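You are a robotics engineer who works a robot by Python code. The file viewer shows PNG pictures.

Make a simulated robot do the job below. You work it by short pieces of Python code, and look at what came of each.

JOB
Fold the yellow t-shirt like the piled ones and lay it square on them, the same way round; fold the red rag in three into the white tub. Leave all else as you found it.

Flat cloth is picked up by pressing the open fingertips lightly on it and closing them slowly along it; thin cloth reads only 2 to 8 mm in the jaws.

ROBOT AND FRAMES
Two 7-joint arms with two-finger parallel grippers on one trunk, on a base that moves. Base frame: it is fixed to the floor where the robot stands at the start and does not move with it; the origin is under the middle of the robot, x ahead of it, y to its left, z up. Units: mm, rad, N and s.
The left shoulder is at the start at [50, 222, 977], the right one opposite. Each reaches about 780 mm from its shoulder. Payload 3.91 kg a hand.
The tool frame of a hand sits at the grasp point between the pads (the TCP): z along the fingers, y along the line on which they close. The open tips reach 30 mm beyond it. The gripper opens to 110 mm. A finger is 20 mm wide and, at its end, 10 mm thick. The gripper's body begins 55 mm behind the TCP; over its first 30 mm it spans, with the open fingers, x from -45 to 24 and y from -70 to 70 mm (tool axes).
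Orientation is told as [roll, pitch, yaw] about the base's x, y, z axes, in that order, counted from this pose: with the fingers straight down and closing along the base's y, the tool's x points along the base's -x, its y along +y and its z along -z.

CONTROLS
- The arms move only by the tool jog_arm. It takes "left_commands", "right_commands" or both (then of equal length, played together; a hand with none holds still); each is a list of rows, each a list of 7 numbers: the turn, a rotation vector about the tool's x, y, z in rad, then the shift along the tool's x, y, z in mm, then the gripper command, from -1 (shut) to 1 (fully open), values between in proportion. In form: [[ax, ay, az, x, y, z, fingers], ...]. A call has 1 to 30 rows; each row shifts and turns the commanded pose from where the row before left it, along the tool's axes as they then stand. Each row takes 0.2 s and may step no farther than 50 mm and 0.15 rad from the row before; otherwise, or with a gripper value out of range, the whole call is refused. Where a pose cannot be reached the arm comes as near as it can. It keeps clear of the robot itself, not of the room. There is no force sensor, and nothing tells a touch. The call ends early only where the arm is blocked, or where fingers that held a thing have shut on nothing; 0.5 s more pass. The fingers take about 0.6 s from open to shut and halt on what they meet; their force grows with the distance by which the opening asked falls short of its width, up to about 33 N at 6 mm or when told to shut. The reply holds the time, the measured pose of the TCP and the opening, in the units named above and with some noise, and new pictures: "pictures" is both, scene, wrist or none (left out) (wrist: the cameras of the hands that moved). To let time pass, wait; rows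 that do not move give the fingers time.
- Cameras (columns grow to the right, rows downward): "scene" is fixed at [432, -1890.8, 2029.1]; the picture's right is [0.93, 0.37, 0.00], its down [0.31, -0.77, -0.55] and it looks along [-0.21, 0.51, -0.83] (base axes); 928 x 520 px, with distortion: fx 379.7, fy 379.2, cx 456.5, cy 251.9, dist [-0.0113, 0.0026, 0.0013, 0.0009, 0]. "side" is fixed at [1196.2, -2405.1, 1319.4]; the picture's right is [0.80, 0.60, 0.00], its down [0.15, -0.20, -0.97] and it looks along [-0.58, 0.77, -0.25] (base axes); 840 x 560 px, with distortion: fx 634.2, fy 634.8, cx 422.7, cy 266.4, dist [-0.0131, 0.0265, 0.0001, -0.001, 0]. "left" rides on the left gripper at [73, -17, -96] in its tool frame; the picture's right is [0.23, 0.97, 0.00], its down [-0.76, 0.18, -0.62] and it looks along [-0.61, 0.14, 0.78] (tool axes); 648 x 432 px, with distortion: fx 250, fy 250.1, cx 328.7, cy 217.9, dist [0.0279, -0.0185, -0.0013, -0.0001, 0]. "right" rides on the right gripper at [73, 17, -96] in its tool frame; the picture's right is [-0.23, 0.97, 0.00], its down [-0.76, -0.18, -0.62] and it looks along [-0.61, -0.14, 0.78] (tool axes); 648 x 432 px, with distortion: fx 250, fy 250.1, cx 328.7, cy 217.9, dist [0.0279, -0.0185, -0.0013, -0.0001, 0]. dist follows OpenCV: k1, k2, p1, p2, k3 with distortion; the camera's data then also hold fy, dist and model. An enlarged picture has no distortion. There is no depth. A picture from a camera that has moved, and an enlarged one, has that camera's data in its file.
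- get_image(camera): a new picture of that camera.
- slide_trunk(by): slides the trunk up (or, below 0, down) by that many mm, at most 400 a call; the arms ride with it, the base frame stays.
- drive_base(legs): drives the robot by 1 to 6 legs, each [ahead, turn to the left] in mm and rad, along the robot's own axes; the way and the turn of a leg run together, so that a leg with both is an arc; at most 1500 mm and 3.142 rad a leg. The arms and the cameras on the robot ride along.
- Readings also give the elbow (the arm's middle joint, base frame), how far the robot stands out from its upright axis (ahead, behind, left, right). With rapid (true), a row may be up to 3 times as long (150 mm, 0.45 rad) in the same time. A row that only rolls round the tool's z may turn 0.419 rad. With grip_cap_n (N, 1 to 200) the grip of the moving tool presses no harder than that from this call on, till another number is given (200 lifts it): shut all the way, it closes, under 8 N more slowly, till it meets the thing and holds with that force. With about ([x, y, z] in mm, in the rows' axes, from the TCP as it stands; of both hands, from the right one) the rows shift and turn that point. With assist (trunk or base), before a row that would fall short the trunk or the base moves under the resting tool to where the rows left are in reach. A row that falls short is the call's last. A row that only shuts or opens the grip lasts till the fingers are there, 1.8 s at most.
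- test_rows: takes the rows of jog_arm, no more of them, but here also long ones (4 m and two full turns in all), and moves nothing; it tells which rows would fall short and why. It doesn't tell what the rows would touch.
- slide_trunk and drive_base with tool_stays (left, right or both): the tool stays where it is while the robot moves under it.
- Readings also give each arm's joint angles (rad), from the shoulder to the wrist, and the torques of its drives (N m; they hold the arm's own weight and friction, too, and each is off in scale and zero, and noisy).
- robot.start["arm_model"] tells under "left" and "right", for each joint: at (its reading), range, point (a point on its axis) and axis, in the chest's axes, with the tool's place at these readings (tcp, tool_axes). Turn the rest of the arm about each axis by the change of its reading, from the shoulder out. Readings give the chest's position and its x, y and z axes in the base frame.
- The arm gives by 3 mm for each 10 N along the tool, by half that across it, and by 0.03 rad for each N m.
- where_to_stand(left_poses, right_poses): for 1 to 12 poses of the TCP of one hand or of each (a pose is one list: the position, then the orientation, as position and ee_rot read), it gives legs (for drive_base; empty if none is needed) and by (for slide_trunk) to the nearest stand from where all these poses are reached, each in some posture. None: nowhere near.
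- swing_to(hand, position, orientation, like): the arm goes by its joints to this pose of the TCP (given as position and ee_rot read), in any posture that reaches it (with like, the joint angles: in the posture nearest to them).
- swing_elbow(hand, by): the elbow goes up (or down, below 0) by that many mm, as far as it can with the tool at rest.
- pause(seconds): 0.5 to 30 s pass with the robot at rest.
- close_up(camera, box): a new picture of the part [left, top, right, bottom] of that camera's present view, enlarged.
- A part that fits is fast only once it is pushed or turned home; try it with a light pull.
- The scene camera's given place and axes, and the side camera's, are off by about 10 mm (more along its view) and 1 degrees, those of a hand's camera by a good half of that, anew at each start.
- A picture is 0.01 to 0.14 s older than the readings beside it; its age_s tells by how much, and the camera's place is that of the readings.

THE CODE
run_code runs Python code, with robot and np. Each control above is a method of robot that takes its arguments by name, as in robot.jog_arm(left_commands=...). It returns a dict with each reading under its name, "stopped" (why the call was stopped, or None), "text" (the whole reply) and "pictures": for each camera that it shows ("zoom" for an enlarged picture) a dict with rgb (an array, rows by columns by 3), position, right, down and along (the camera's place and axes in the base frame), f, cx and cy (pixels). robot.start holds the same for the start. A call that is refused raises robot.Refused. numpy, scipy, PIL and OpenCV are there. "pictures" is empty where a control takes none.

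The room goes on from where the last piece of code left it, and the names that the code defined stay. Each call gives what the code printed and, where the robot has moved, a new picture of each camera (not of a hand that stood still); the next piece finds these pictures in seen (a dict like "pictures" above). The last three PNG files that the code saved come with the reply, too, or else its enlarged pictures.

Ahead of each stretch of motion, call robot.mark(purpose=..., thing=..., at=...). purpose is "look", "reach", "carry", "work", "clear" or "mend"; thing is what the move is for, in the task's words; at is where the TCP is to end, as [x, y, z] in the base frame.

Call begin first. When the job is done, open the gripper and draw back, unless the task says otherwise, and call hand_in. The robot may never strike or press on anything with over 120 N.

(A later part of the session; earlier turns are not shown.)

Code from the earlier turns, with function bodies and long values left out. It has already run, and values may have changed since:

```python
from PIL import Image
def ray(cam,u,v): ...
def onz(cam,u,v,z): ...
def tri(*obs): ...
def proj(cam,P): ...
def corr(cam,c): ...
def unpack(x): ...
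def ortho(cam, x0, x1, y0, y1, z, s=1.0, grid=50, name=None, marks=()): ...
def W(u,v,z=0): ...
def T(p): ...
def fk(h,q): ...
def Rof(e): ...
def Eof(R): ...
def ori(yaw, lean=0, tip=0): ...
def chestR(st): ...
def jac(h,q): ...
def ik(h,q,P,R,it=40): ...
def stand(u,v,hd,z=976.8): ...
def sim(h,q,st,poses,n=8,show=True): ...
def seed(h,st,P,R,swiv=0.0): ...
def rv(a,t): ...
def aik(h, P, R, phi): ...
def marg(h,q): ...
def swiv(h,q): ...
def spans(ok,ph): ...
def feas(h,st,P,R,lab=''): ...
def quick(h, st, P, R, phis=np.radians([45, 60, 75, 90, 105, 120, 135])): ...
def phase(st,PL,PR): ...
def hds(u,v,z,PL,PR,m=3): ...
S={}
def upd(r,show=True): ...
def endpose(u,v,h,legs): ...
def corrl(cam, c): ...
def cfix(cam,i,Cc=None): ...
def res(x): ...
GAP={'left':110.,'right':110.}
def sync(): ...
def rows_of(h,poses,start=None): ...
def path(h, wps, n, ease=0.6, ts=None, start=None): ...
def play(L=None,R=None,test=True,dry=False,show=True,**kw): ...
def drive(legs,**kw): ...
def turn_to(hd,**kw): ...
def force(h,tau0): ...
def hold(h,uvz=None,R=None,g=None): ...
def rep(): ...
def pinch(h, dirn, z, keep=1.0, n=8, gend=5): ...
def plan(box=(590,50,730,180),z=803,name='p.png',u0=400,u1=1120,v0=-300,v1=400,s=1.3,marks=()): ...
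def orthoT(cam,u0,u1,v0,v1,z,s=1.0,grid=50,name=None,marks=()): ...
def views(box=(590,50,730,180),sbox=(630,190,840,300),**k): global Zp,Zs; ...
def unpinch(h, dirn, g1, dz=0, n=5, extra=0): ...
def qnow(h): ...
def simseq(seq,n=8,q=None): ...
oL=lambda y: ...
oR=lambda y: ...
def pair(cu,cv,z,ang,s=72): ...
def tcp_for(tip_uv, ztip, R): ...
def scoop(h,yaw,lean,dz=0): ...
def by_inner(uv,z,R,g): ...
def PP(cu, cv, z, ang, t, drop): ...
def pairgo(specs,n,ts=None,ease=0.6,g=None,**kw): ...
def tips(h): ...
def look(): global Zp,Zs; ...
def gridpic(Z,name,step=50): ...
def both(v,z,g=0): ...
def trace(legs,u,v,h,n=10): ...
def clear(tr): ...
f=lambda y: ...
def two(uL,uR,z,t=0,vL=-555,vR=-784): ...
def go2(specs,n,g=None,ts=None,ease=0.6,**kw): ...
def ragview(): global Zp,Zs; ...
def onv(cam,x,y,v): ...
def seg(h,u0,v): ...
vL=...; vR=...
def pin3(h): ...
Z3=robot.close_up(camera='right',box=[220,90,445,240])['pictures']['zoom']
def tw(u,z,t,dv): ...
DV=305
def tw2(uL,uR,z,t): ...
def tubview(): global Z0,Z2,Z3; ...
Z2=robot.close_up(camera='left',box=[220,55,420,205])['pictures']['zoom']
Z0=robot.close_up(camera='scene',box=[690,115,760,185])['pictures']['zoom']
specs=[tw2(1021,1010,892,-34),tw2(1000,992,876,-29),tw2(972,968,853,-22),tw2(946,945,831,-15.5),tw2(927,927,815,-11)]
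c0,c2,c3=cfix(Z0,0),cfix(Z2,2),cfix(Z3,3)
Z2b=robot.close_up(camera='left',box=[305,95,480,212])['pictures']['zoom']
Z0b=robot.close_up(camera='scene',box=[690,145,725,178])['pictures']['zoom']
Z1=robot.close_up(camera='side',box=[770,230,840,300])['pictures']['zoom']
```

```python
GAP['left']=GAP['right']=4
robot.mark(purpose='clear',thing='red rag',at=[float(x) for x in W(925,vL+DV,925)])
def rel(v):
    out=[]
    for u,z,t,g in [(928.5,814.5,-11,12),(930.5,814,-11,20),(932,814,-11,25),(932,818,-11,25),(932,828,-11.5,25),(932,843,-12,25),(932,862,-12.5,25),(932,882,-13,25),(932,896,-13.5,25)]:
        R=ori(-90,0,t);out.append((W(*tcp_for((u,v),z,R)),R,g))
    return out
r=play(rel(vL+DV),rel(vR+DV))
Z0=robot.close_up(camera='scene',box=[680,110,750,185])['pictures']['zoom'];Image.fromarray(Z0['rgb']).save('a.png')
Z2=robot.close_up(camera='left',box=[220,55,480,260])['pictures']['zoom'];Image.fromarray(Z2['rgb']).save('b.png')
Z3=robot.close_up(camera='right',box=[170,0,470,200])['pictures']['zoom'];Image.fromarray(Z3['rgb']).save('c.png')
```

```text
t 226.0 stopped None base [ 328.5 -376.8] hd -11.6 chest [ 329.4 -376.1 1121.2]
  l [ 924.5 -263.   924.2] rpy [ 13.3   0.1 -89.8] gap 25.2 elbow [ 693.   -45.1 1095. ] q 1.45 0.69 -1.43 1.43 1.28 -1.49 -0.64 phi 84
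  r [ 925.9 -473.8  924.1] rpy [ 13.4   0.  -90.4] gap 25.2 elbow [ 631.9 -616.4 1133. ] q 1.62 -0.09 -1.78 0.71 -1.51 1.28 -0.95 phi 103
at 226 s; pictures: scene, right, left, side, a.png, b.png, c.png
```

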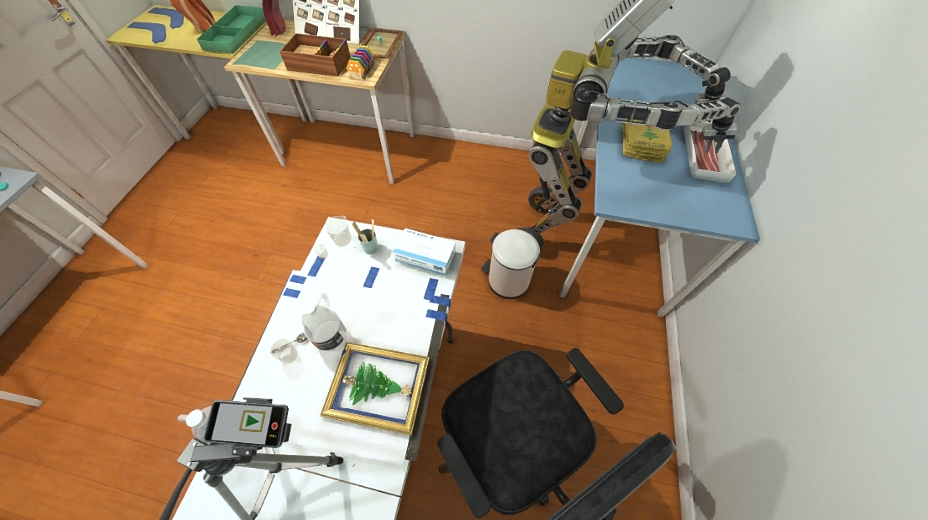

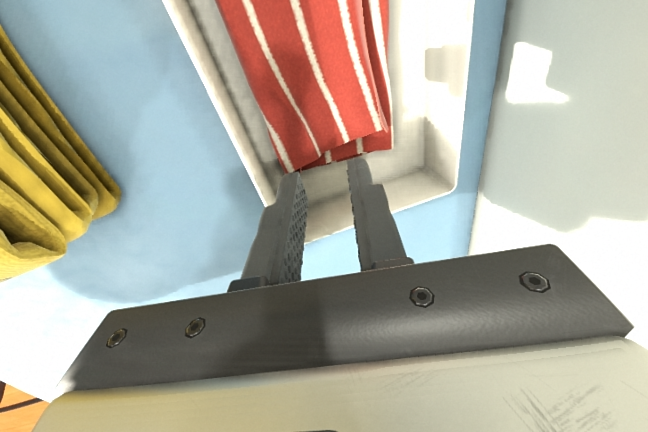

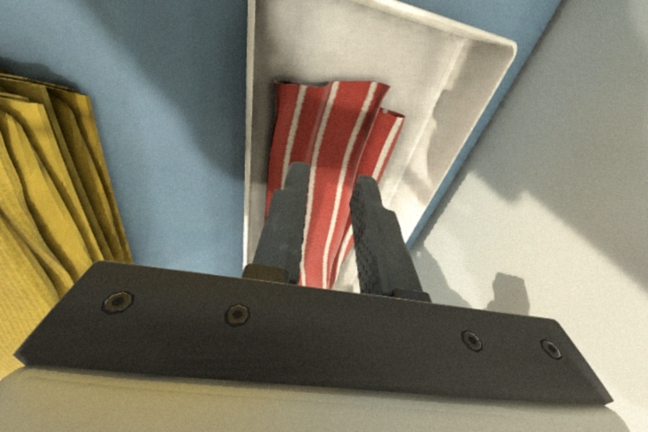

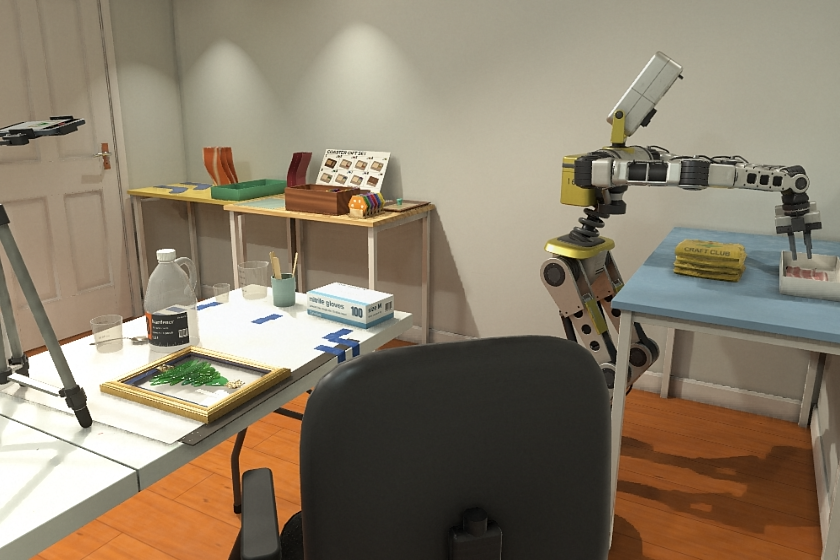

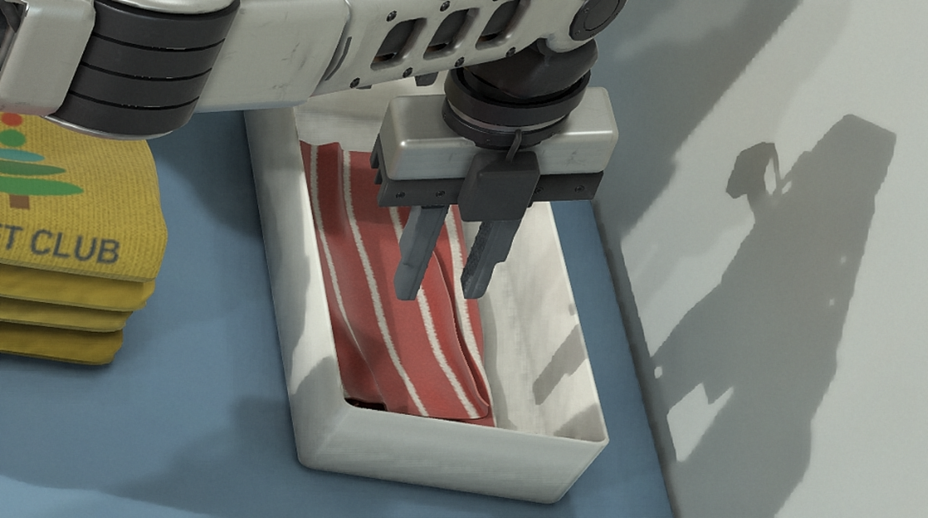

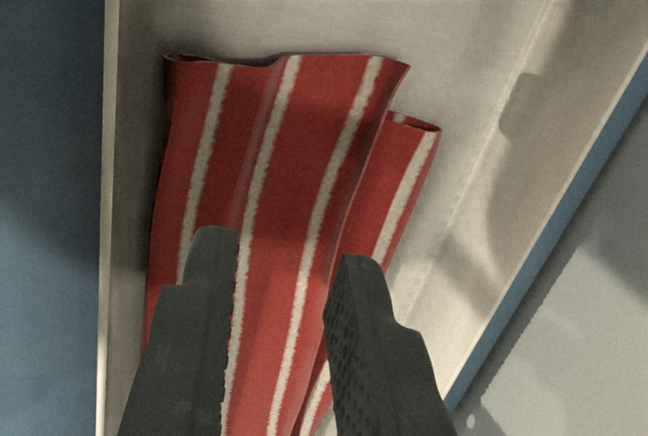

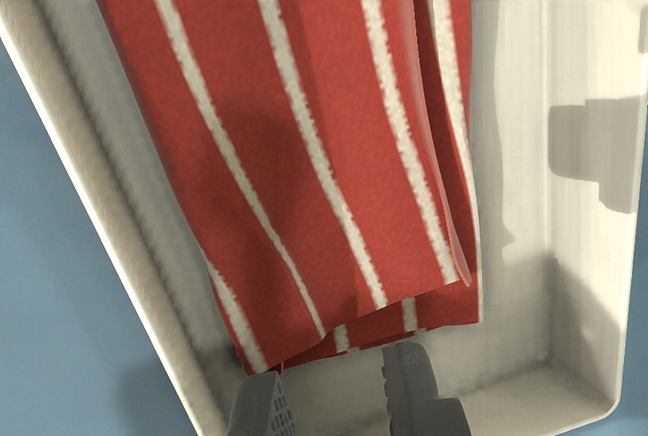

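```python
c0,c2,c3=cfix(Z0,0),cfix(Z2,2),cfix(Z3,3)
print('L near',[T(onz(c2,x,y,810)).round(1) for x,y in[(164,56),(160,180),(143,370)]],'far',[T(onz(c2,x,y,810)).round(1) for x,y in[(441,130),(386,272)]],'flap',[T(onz(c2,x,y,820)).round(1) for x,y in[(410,66),(350,205),(305,420)]])
print('R near',[T(onz(c3,x,y,811)).round(1) for x,y in[(97,0),(205,250),(245,372)]],'far',[T(onz(c3,x,y,810)).round(1) for x,y in[(471,0),(483,322)]],'flap',[T(onz(c3,x,y,820)).round(1) for x,y in[(413,0),(470,286)]])
print('flap corner R',T(tri((c0,489,405),(c3,470,286))[0]))
Z1=robot.close_up(camera='side',box=[770,235,840,300])['pictures']['zoom'];Image.fromarray(Z1['rgb']).save('a.png')
orthoT(cfix(robot.close_up(camera='left',box=[200,40,500,290])['pictures']['zoom'],2),870,1060,-420,-170,811,3,name='b.png')
orthoT(cfix(robot.close_up(camera='right',box=[170,0,470,200])['pictures']['zoom'],3),870,1060,-570,-320,811,3,name='c.png')
```

```text
L near [array([ 904.1, -234.6,  810. ]), array([ 906.7, -277.2,  810. ]), array([ 907.5, -375. ,  810. ])] far [array([1014.9, -241.7,  810. ]), array([1016.4, -309.3,  810. ])] flap [array([ 986.5, -220.3,  820. ]), array([ 981.5, -273.6,  820. ]), array([ 997.5, -402.6,  820. ])]
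R near [array([ 904.9, -380.6,  811. ]), array([ 908. , -449.8,  811. ]), array([ 905.4, -498.3,  811. ])] far [array([1013.2, -404.6,  810. ]), array([1008.7, -511.8,  810. ])] flap [array([ 990.9, -400.6,  820. ]), array([1000.2, -489.9,  820. ])]
flap corner R [ 998.6 -488.4  823.1]
at 226 s; pictures: a.png, b.png, c.png
```

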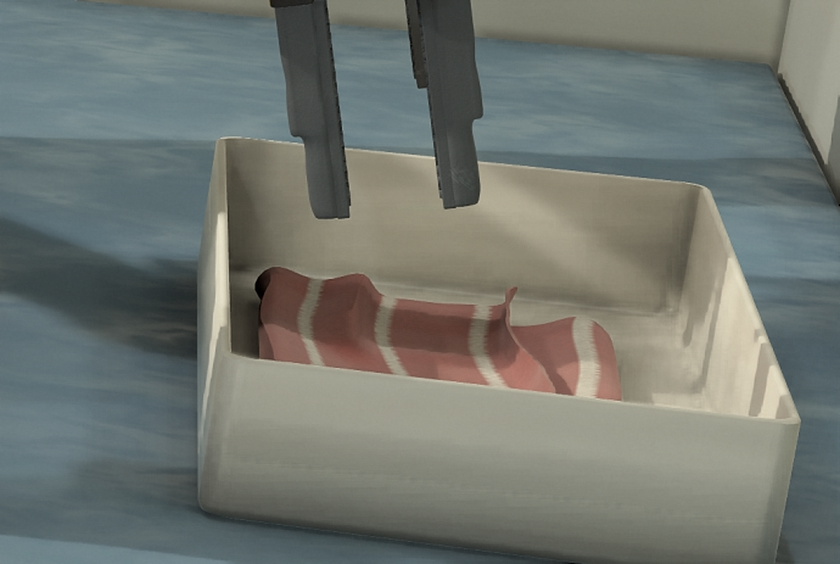

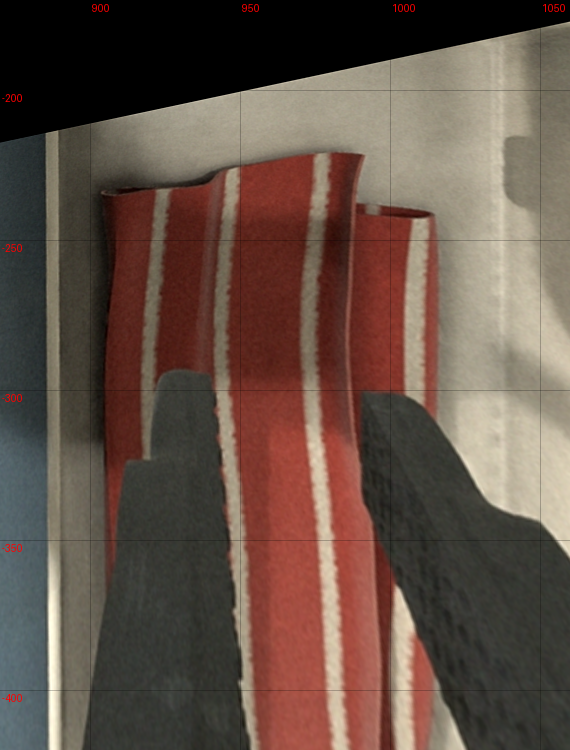

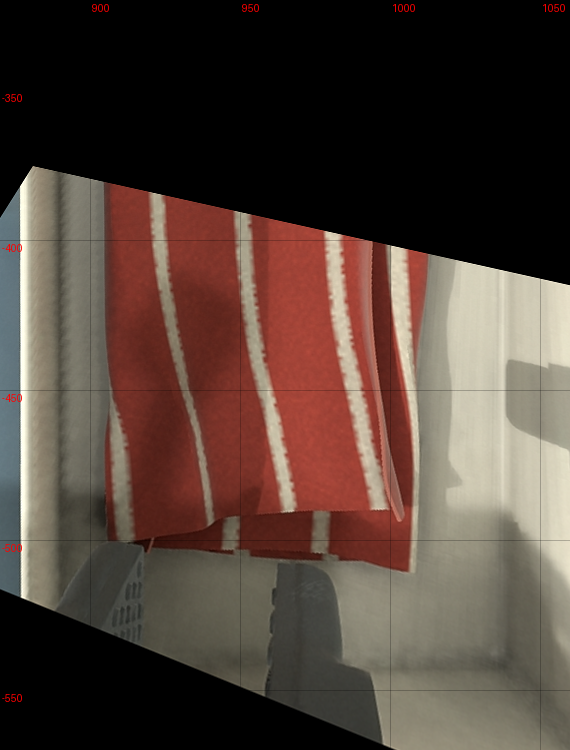

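```python
c1=cfix(Z1,1)
p,e=tri((c1,514,287),(c2,410,66));print('corner',T(p).round(1),e)
# edge curve: intersect the side rays with the sheet of the left camera's rays
edgeL=[(410,66),(400,86),(388,110),(375,140),(362,172),(350,205),(340,250),(325,330),(305,420)]
def dense(P,n=20):
    P=np.array(P,float);return np.vstack([np.linspace(P[i],P[i+1],n,endpoint=False) for i in range(len(P)-1)])
D=dense(edgeL)
for q in [(510,300),(508,312),(511,330),(522,348),(545,375)]:
    best=min(((tri((c1,*q),(c2,*d))) for d in D),key=lambda x:x[1][0]);print(q,T(best[0]).round(1),best[1])
p,e=tri((c1,362,274),(c2,277,60));print('ruck',T(p).round(1),e)
p,e=tri((c1,440,303),(c2,335,54));print('flat',T(p).round(1),e)
p,e=tri((c1,600,320),(c2,432,124));print('far loop',T(p).round(1),e)
Zz=robot.close_up(camera='left',box=[330,65,420,165])['pictures']['zoom'];Image.fromarray(Zz['rgb']).save('b.png')
Zz1=robot.close_up(camera='side',box=[795,260,830,285])['pictures']['zoom'];Image.fromarray(Zz1['rgb']).save('a.png')
```

```text
corner [ 986.9 -220.7  817.1] [1.0, 1.0]
(510, 300) [ 983.4 -251.1  818.2] [0.0, 0.0]
(508, 312) [ 982.1 -272.   818.4] [0.2, 0.2]
(511, 330) [ 984.3 -274.4  812.7] [0.8, 0.8]
(522, 348) [ 987.8 -278.3  807.1] [0.2, 0.2]
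(545, 375) [ 998.1 -249.3  791.4] [0.0, 0.0]
ruck [ 938.4 -227.5  817.1] [1.5, 1.5]
flat [ 963.2 -223.6  808. ] [0.3, 0.3]
far loop [1011.3 -240.   811.1] [1.8, 1.8]
at 226 s; pictures: b.png, a.png
```

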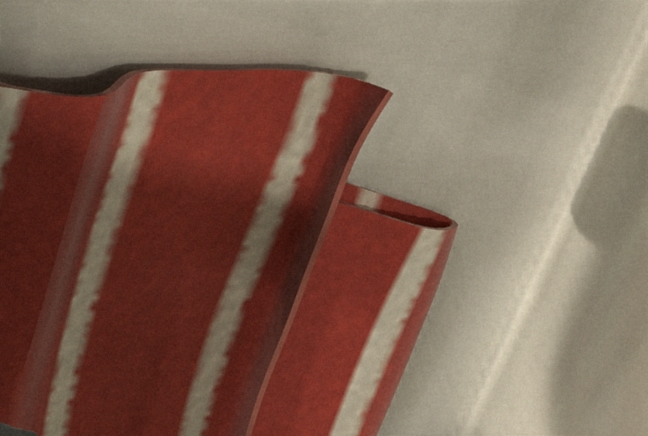

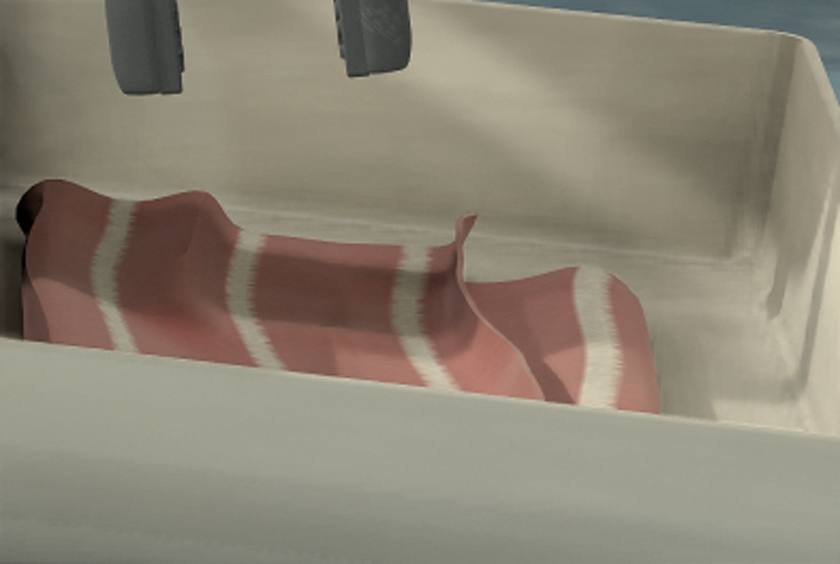

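```python
Rl=ori(-90,0,-8)
robot.mark(purpose='mend',thing='red rag',at=[float(x) for x in W(*tcp_for((987,-258),810,Rl))])
r=play(path('left',[(tcp_for((972,-260),865,Rl),Rl,20),(tcp_for((987,-258),830,Rl),Rl,19),(tcp_for((987,-258),810.3,Rl),Rl,19)],10),None)
Z2=robot.close_up(camera='left',box=[230,90,440,230])['pictures']['zoom'];Image.fromarray(Z2['rgb']).save('b.png')
Zz1=robot.close_up(camera='side',box=[790,255,835,290])['pictures']['zoom'];Image.fromarray(Zz1['rgb']).save('a.png')
```

```text
t 228.3 stopped None base [ 328.5 -376.8] hd -11.6 chest [ 329.2 -376.1 1121.3]
  l [ 982.4 -257.9  839.6] rpy [  7.9   0.1 -89.8] gap 17.8 elbow [ 709.2 -112.3 1061. ] q 1.34 0.45 -1.42 0.85 1.30 -1.36 -0.95 phi 83
  r [ 925.9 -474.   924.3] rpy [ 13.4   0.  -90.4] gap 25.2 elbow [ 632.1 -615.4 1133. ] q 1.62 -0.09 -1.78 0.71 -1.51 1.28 -0.95 phi 103
at 228 s; pictures: scene, left, side, b.png, a.png
```

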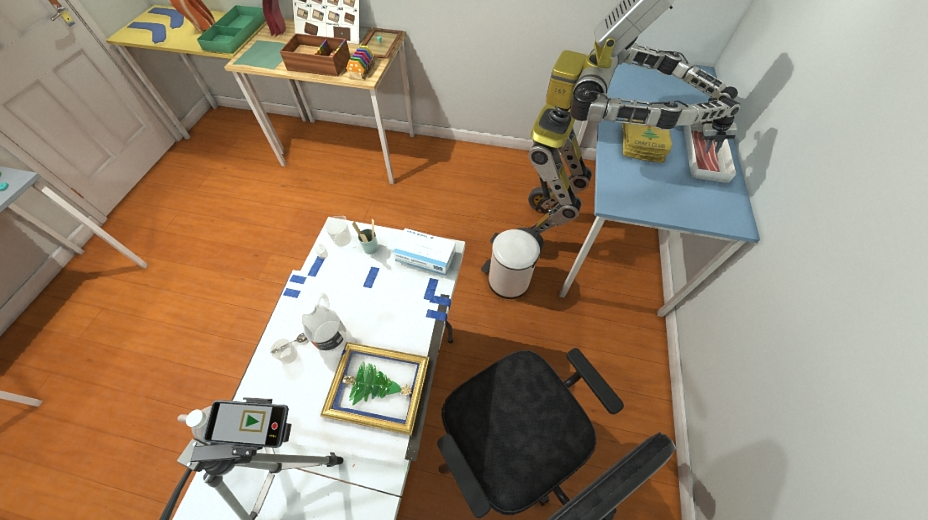

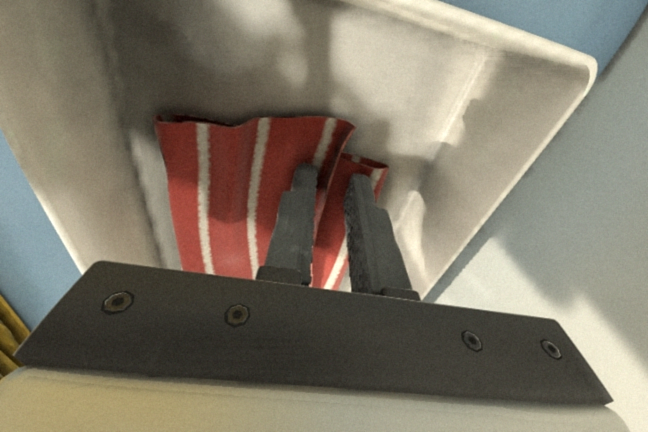

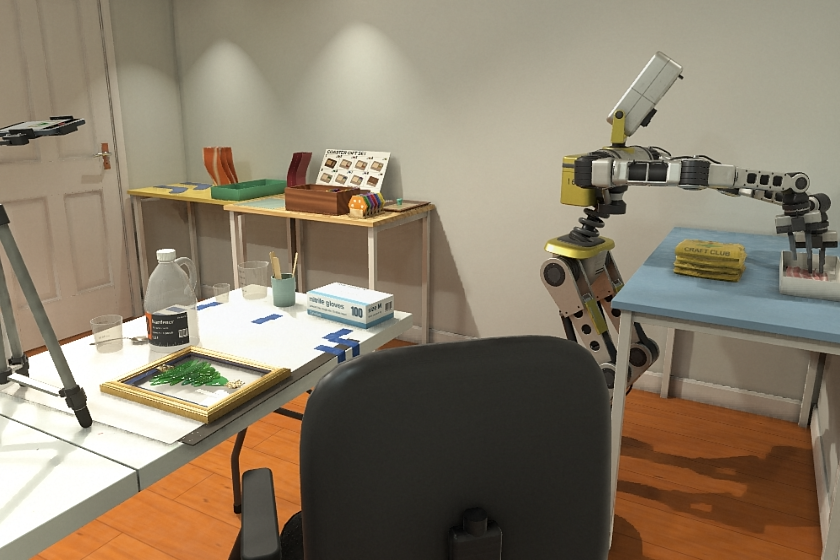

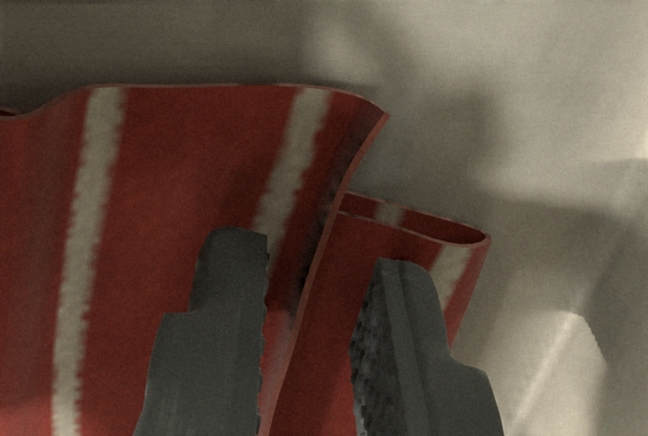

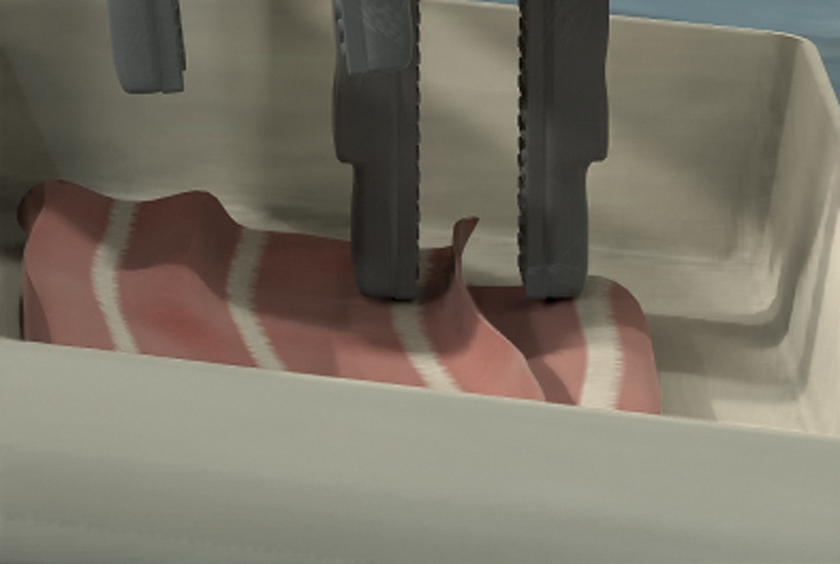

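```python
def Lp(u,v,z,g,t=-8):
    R=ori(-90,0,t);return (W(*tcp_for((u,v),z,R)),R,g)
r=play([Lp(985.5,-258,810.8,13),Lp(984.3,-258,811,7),Lp(983.5,-258,811,0),Lp(983.5,-258,811,0)],None)
print(S['left_finger_gap'])
if r is not None and not r['stopped']:
    robot.mark(purpose='mend',thing='red rag',at=[float(x) for x in Lp(1003,-264,814.5,0,-11)[0]])
    r=play([Lp(985.5,-258.6,812,0,-8.3),Lp(989.5,-259.8,813.3,0,-9),Lp(994.5,-261.4,814.2,0,-9.7),Lp(999.5,-263,814.5,0,-10.5),Lp(1003,-264,814.5,0,-11)],None)
Z2=robot.close_up(camera='left',box=[130,70,430,270])['pictures']['zoom'];Image.fromarray(Z2['rgb']).save('b.png')
Zz1=robot.close_up(camera='side',box=[785,255,835,292])['pictures']['zoom'];Image.fromarray(Zz1['rgb']).save('a.png')
Z3=robot.close_up(camera='right',box=[170,0,470,200])['pictures']['zoom'];Image.fromarray(Z3['rgb']).save('c.png')
```

```text
t 229.4 stopped None base [ 328.5 -376.8] hd -11.6 chest [ 329.5 -376.  1121.2]
  l [ 979.2 -257.7  839.4] rpy [  7.9   0.2 -89.9] gap 1.9 elbow [ 708.8 -108.2 1060. ] q 1.34 0.46 -1.42 0.89 1.30 -1.36 -0.94 phi 83
  r [ 926.1 -473.9  924.1] rpy [ 13.4   0.  -90.4] gap 25.2 elbow [ 632.1 -615.4 1133. ] q 1.62 -0.09 -1.78 0.71 -1.51 1.28 -0.95 phi 103
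1.9
t 230.8 stopped None base [ 328.5 -376.8] hd -11.6 chest [ 329.5 -376.  1121.2]
  l [ 996.6 -263.8  842.7] rpy [ 10.7   0.3 -89.9] gap 1.9 elbow [ 711.5 -123.7 1062. ] q 1.35 0.41 -1.42 0.80 1.27 -1.32 -0.97 phi 82
  r [ 926.2 -473.9  924. ] rpy [ 13.4   0.  -90.4] gap 25.2 elbow [ 632.1 -615.4 1133. ] q 1.62 -0.09 -1.78 0.71 -1.51 1.28 -0.95 phi 103
at 231 s; pictures: scene, left, side, b.png, a.png, c.png
```

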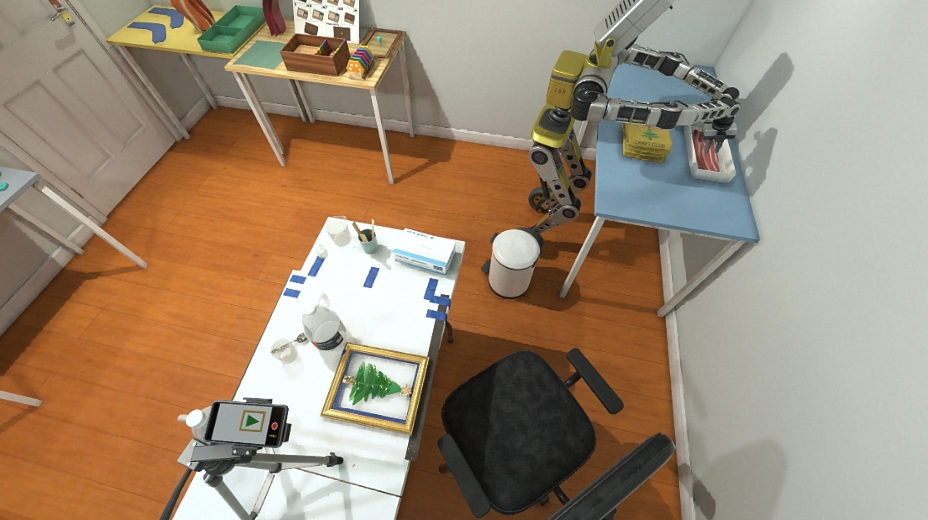

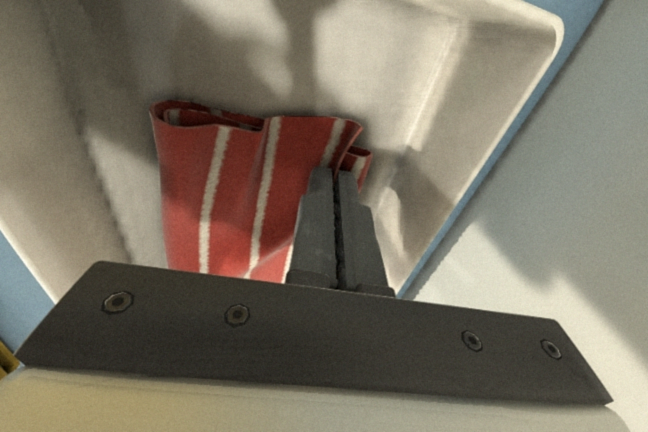

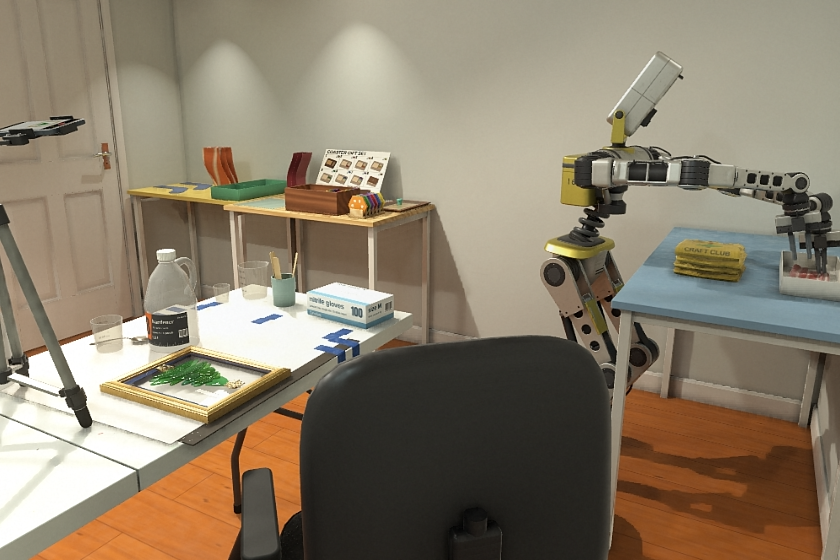

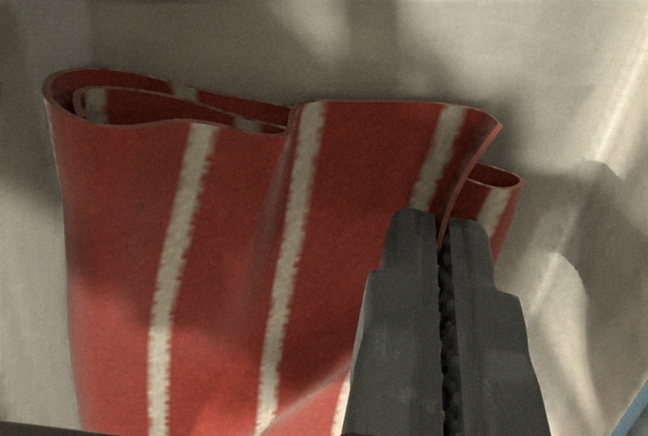

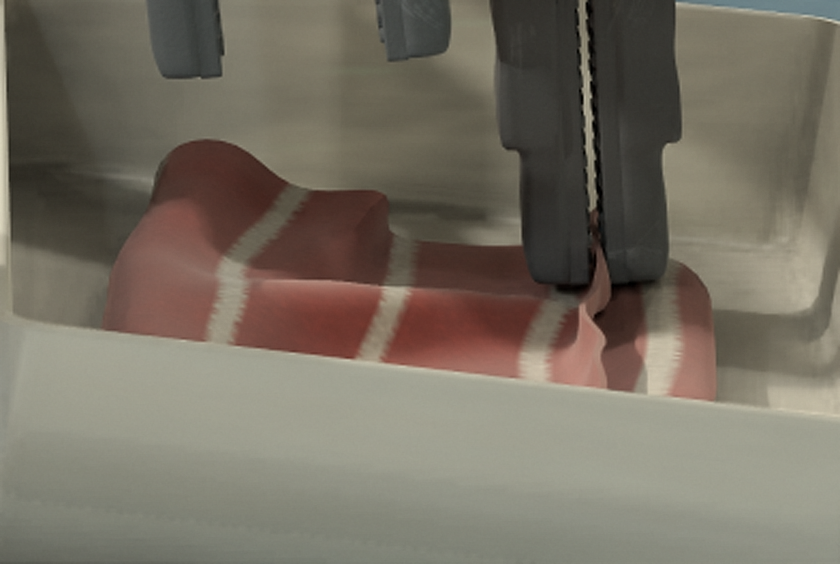

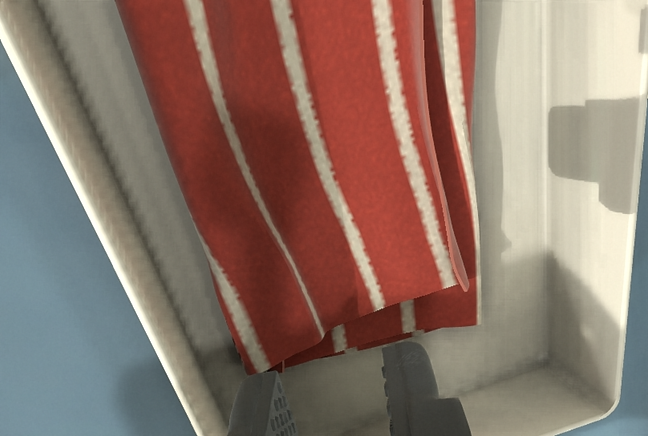

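```python
robot.mark(purpose='clear',thing='red rag',at=[float(x) for x in Lp(1000,-261,885,16,-13)[0]])
r=play([Lp(1002.5,-262,814,0,-11),Lp(1002,-260.5,814,0,-11),Lp(1002,-260.5,815,9,-11),Lp(1002,-260.5,816.5,16,-11),Lp(1002,-260.5,821,16,-11),Lp(1002,-260.5,832,16,-11.5),Lp(1002,-260.5,850,16,-12),Lp(1001,-260.5,870,16,-12.5),Lp(1000,-260.5,885,16,-13)],None)
Z2=robot.close_up(camera='left',box=[150,50,430,260])['pictures']['zoom'];Image.fromarray(Z2['rgb']).save('b.png')
Zz1=robot.close_up(camera='side',box=[785,255,835,292])['pictures']['zoom'];Image.fromarray(Zz1['rgb']).save('a.png')
Z0=robot.close_up(camera='scene',box=[680,110,750,185])['pictures']['zoom'];Image.fromarray(Z0['rgb']).save('c.png')
```

```text
t 233.0 stopped None base [ 328.5 -376.8] hd -11.6 chest [ 329.5 -376.  1121.7]
  l [ 992.7 -260.2  913.3] rpy [ 12.6   0.1 -90.1] gap 15.5 elbow [ 711.3  -98.5 1095. ] q 1.46 0.50 -1.43 0.97 1.30 -1.42 -0.90 phi 83
  r [ 926.1 -473.9  923.9] rpy [ 13.4   0.  -90.4] gap 25.2 elbow [ 632.1 -615.4 1133. ] q 1.62 -0.09 -1.78 0.71 -1.51 1.28 -0.95 phi 102
at 233 s; pictures: scene, left, side, b.png, a.png, c.png
```

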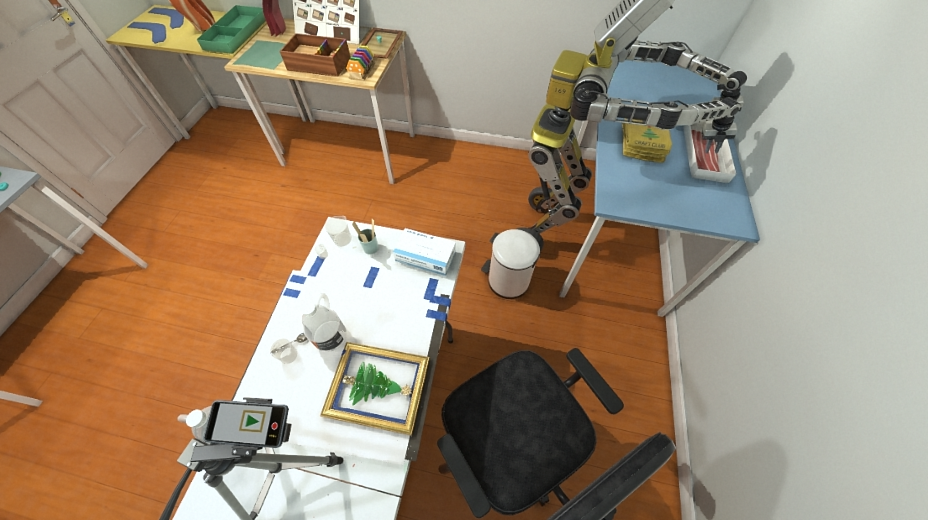

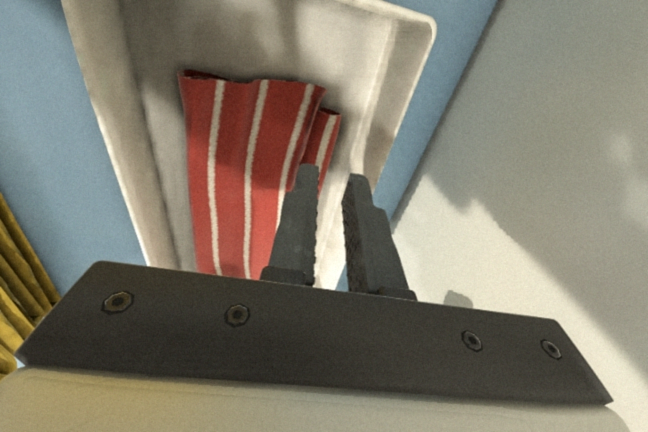

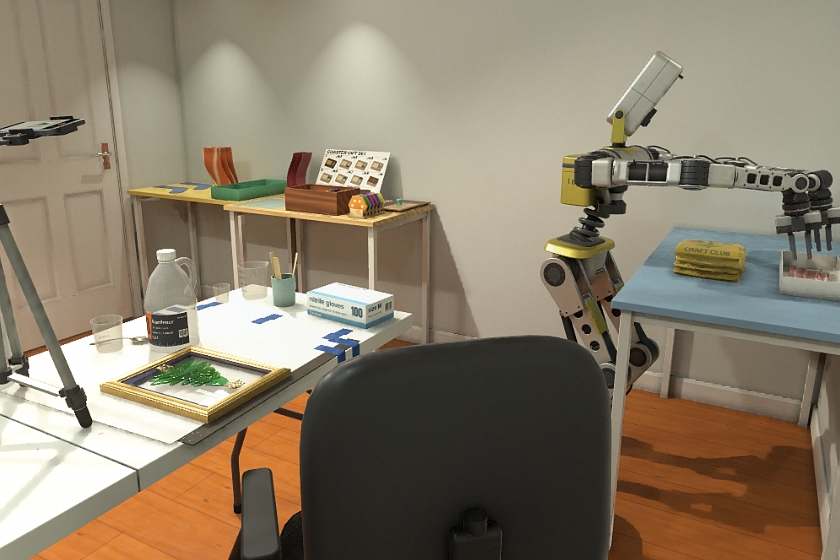

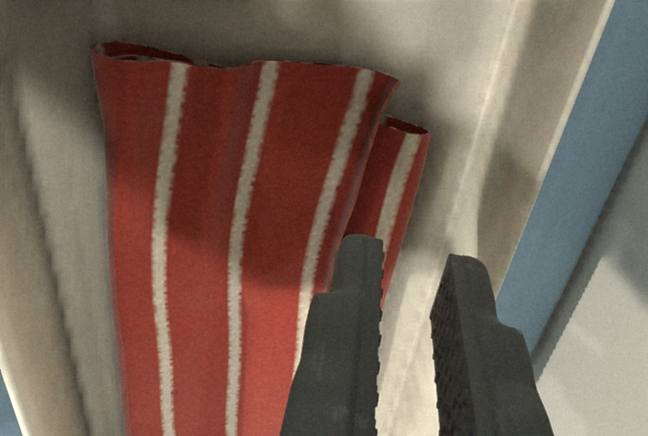

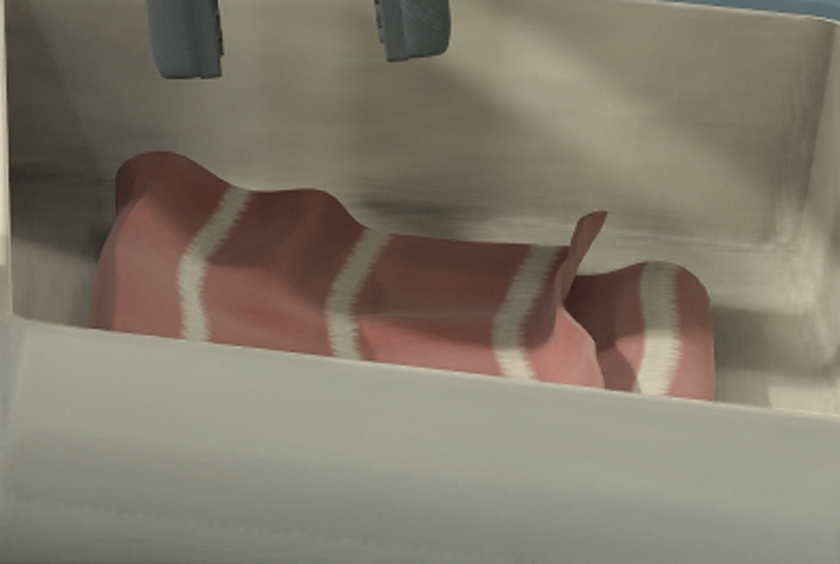

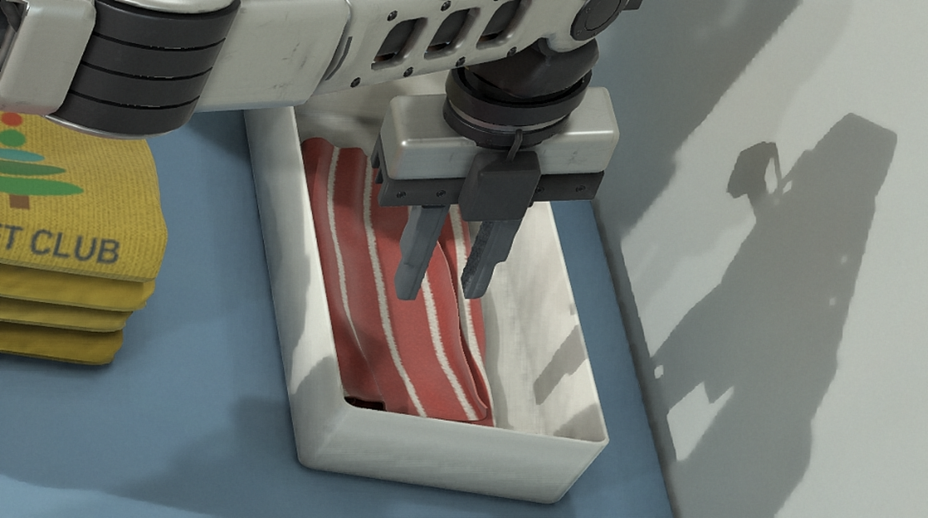

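```python
c2=cfix(Z2,2);c1=cfix(Zz1,1)
print('near',[T(onz(c2,x,y,812)).round(1) for x,y in[(91,48),(108,230),(124,430)]],'far',[T(onz(c2,x,y,810)).round(1) for x,y in[(430,133),(390,290)]])
print('corner',T(tri((c1,606,211),(c2,400,82))[0]),'loop top',T(tri((c1,160,152),(c2,110,56))[0]))
RL=ori(-80,0,-5);RR=ori(-90,0,-5)
wl=[(tcp_for((955,-245),965,ori(-88,0,-12)),ori(-88,0,-12),45),(tcp_for((820,-190),1005,ori(-84,0,-8)),ori(-84,0,-8),90),(tcp_for((680,-140),1010,RL),RL,110)]
wr=[(tcp_for((895,-490),965,ori(-90,0,-12)),ori(-90,0,-12),50),(tcp_for((790,-560),1005,ori(-90,0,-8)),ori(-90,0,-8),90),(tcp_for((680,-630),1010,RR),RR,110)]
simseq([(None,a[0],a[1],b[0],b[1]) for a,b in zip(wl,wr)],n=4)
PL,PR=path('left',wl,14),path('right',wr,14)
play(PL,PR,dry=True)
```

```text
near [array([ 913.6, -234.9,  812. ]), array([ 911.7, -293.5,  812. ]), array([ 907.1, -400. ,  812. ])] far [array([1021.1, -243.1,  810. ]), array([1020.8, -312.2,  810. ])]
corner [1003.6 -226.6  817.9] loop top [ 920.7 -233.7  821.6]
hd -12 l [ 948.8 -245.2  994.3] err 0 margin 0.39 j6 q 1.58 0.66 -1.38 1.27 1.36 -1.62 -0.75 elbow [ 699.  -56. 1128.] maxv -56 phi 81
hd -12 r [ 888.8 -490.   994.3] err 0 margin 0.36 j2 q 1.78 0.08 -1.73 1.02 -1.46 1.40 -0.84 elbow [ 620. -665. 1179.] maxv -633 phi 103
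hd -12 l [ 815.8 -190.4 1034.7] err 0 margin 0.20 j6 q 1.62 1.03 -1.29 1.87 1.56 -1.81 -0.44 elbow [ 639.   37. 1136.] maxv 37 phi 80
hd -12 r [ 785.8 -560.  1034.7] err 0 margin 0.50 j6 q 1.91 0.48 -1.70 1.59 -1.38 1.51 -0.68 elbow [ 564. -772. 1210.] maxv -697 phi 101
hd -12 l [ 677.4 -140.5 1039.9] err 0 margin 0.14 j6 q 1.66 1.41 -1.20 2.35 1.83 -1.86 -0.22 elbow [ 545.  104. 1135.] maxv 104 phi 79
hd -12 r [ 677.4 -630.  1039.9] err 0 margin 0.42 j6 q 1.99 0.87 -1.69 2.02 -1.31 1.58 -0.63 elbow [ 478. -852. 1204.] maxv -795 phi 97
TEST: every row is in reach
at 233 s; pictures: scene, side
```

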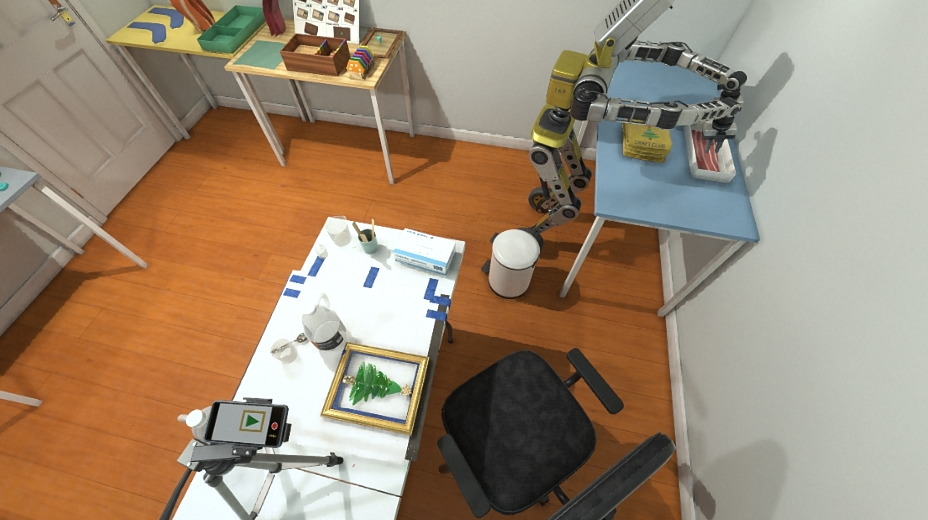

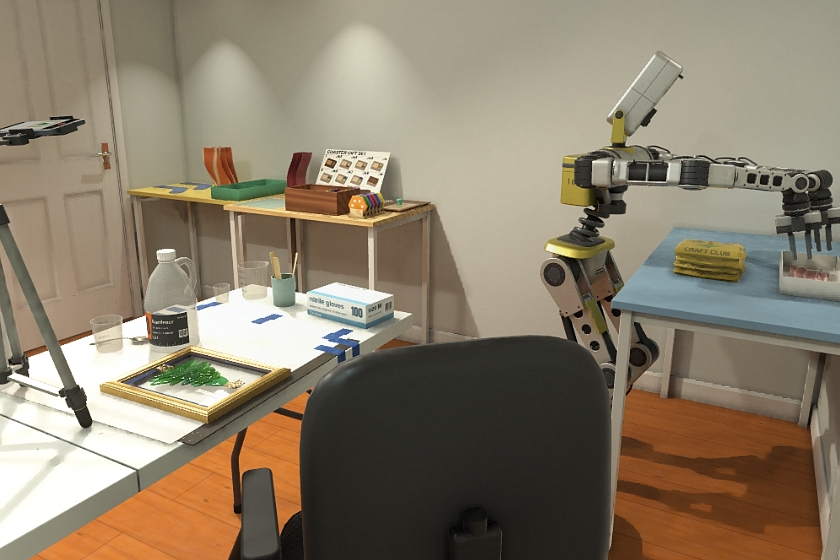

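```python
RL=ori(-86,0,-13);RR=ori(-90,0,-13)
wl=[(tcp_for((955,-245),960,ori(-89,0,-13)),ori(-89,0,-13),45),(tcp_for((830,-190),995,ori(-88,0,-13)),ori(-88,0,-13),90),(tcp_for((700,-135),1000,RL),RL,110)]
wr=[(tcp_for((897,-492),960,RR),RR,50),(tcp_for((800,-560),995,RR),RR,90),(tcp_for((700,-630),1000,RR),RR,110)]
robot.mark(purpose='clear',thing='red rag',at=[float(x) for x in W(*wl[-1][0])])
r=play(path('left',wl,14),path('right',wr,14))
Z0=robot.close_up(camera='scene',box=[600,95,770,200])['pictures']['zoom'];Image.fromarray(Z0['rgb']).save('a.png')
Z1=robot.close_up(camera='side',box=[655,205,840,315])['pictures']['zoom'];Image.fromarray(Z1['rgb']).save('b.png')
Zr=robot.close_up(camera='right',box=[130,0,520,200])['pictures']['zoom'];Image.fromarray(Zr['rgb']).save('c.png')
```

```text
t 236.2 stopped None base [ 328.5 -376.8] hd -11.6 chest [ 329.4 -376.  1122.1]
  l [ 692.2 -135.5 1028.4] rpy [ 12.8  -0.2 -85.9] gap 109.5 elbow [ 528.4  110.2 1131. ] q 1.59 1.47 -1.18 2.41 1.67 -1.76 -0.36 phi 80
  r [ 693.5 -628.8 1028.2] rpy [ 13.2  -0.1 -90.3] gap 108.4 elbow [ 472.4 -855.3 1205. ] q 2.01 0.89 -1.75 2.09 -1.45 1.45 -0.58 phi 99
at 236 s; pictures: scene, right, left, side, a.png, b.png, c.png
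```

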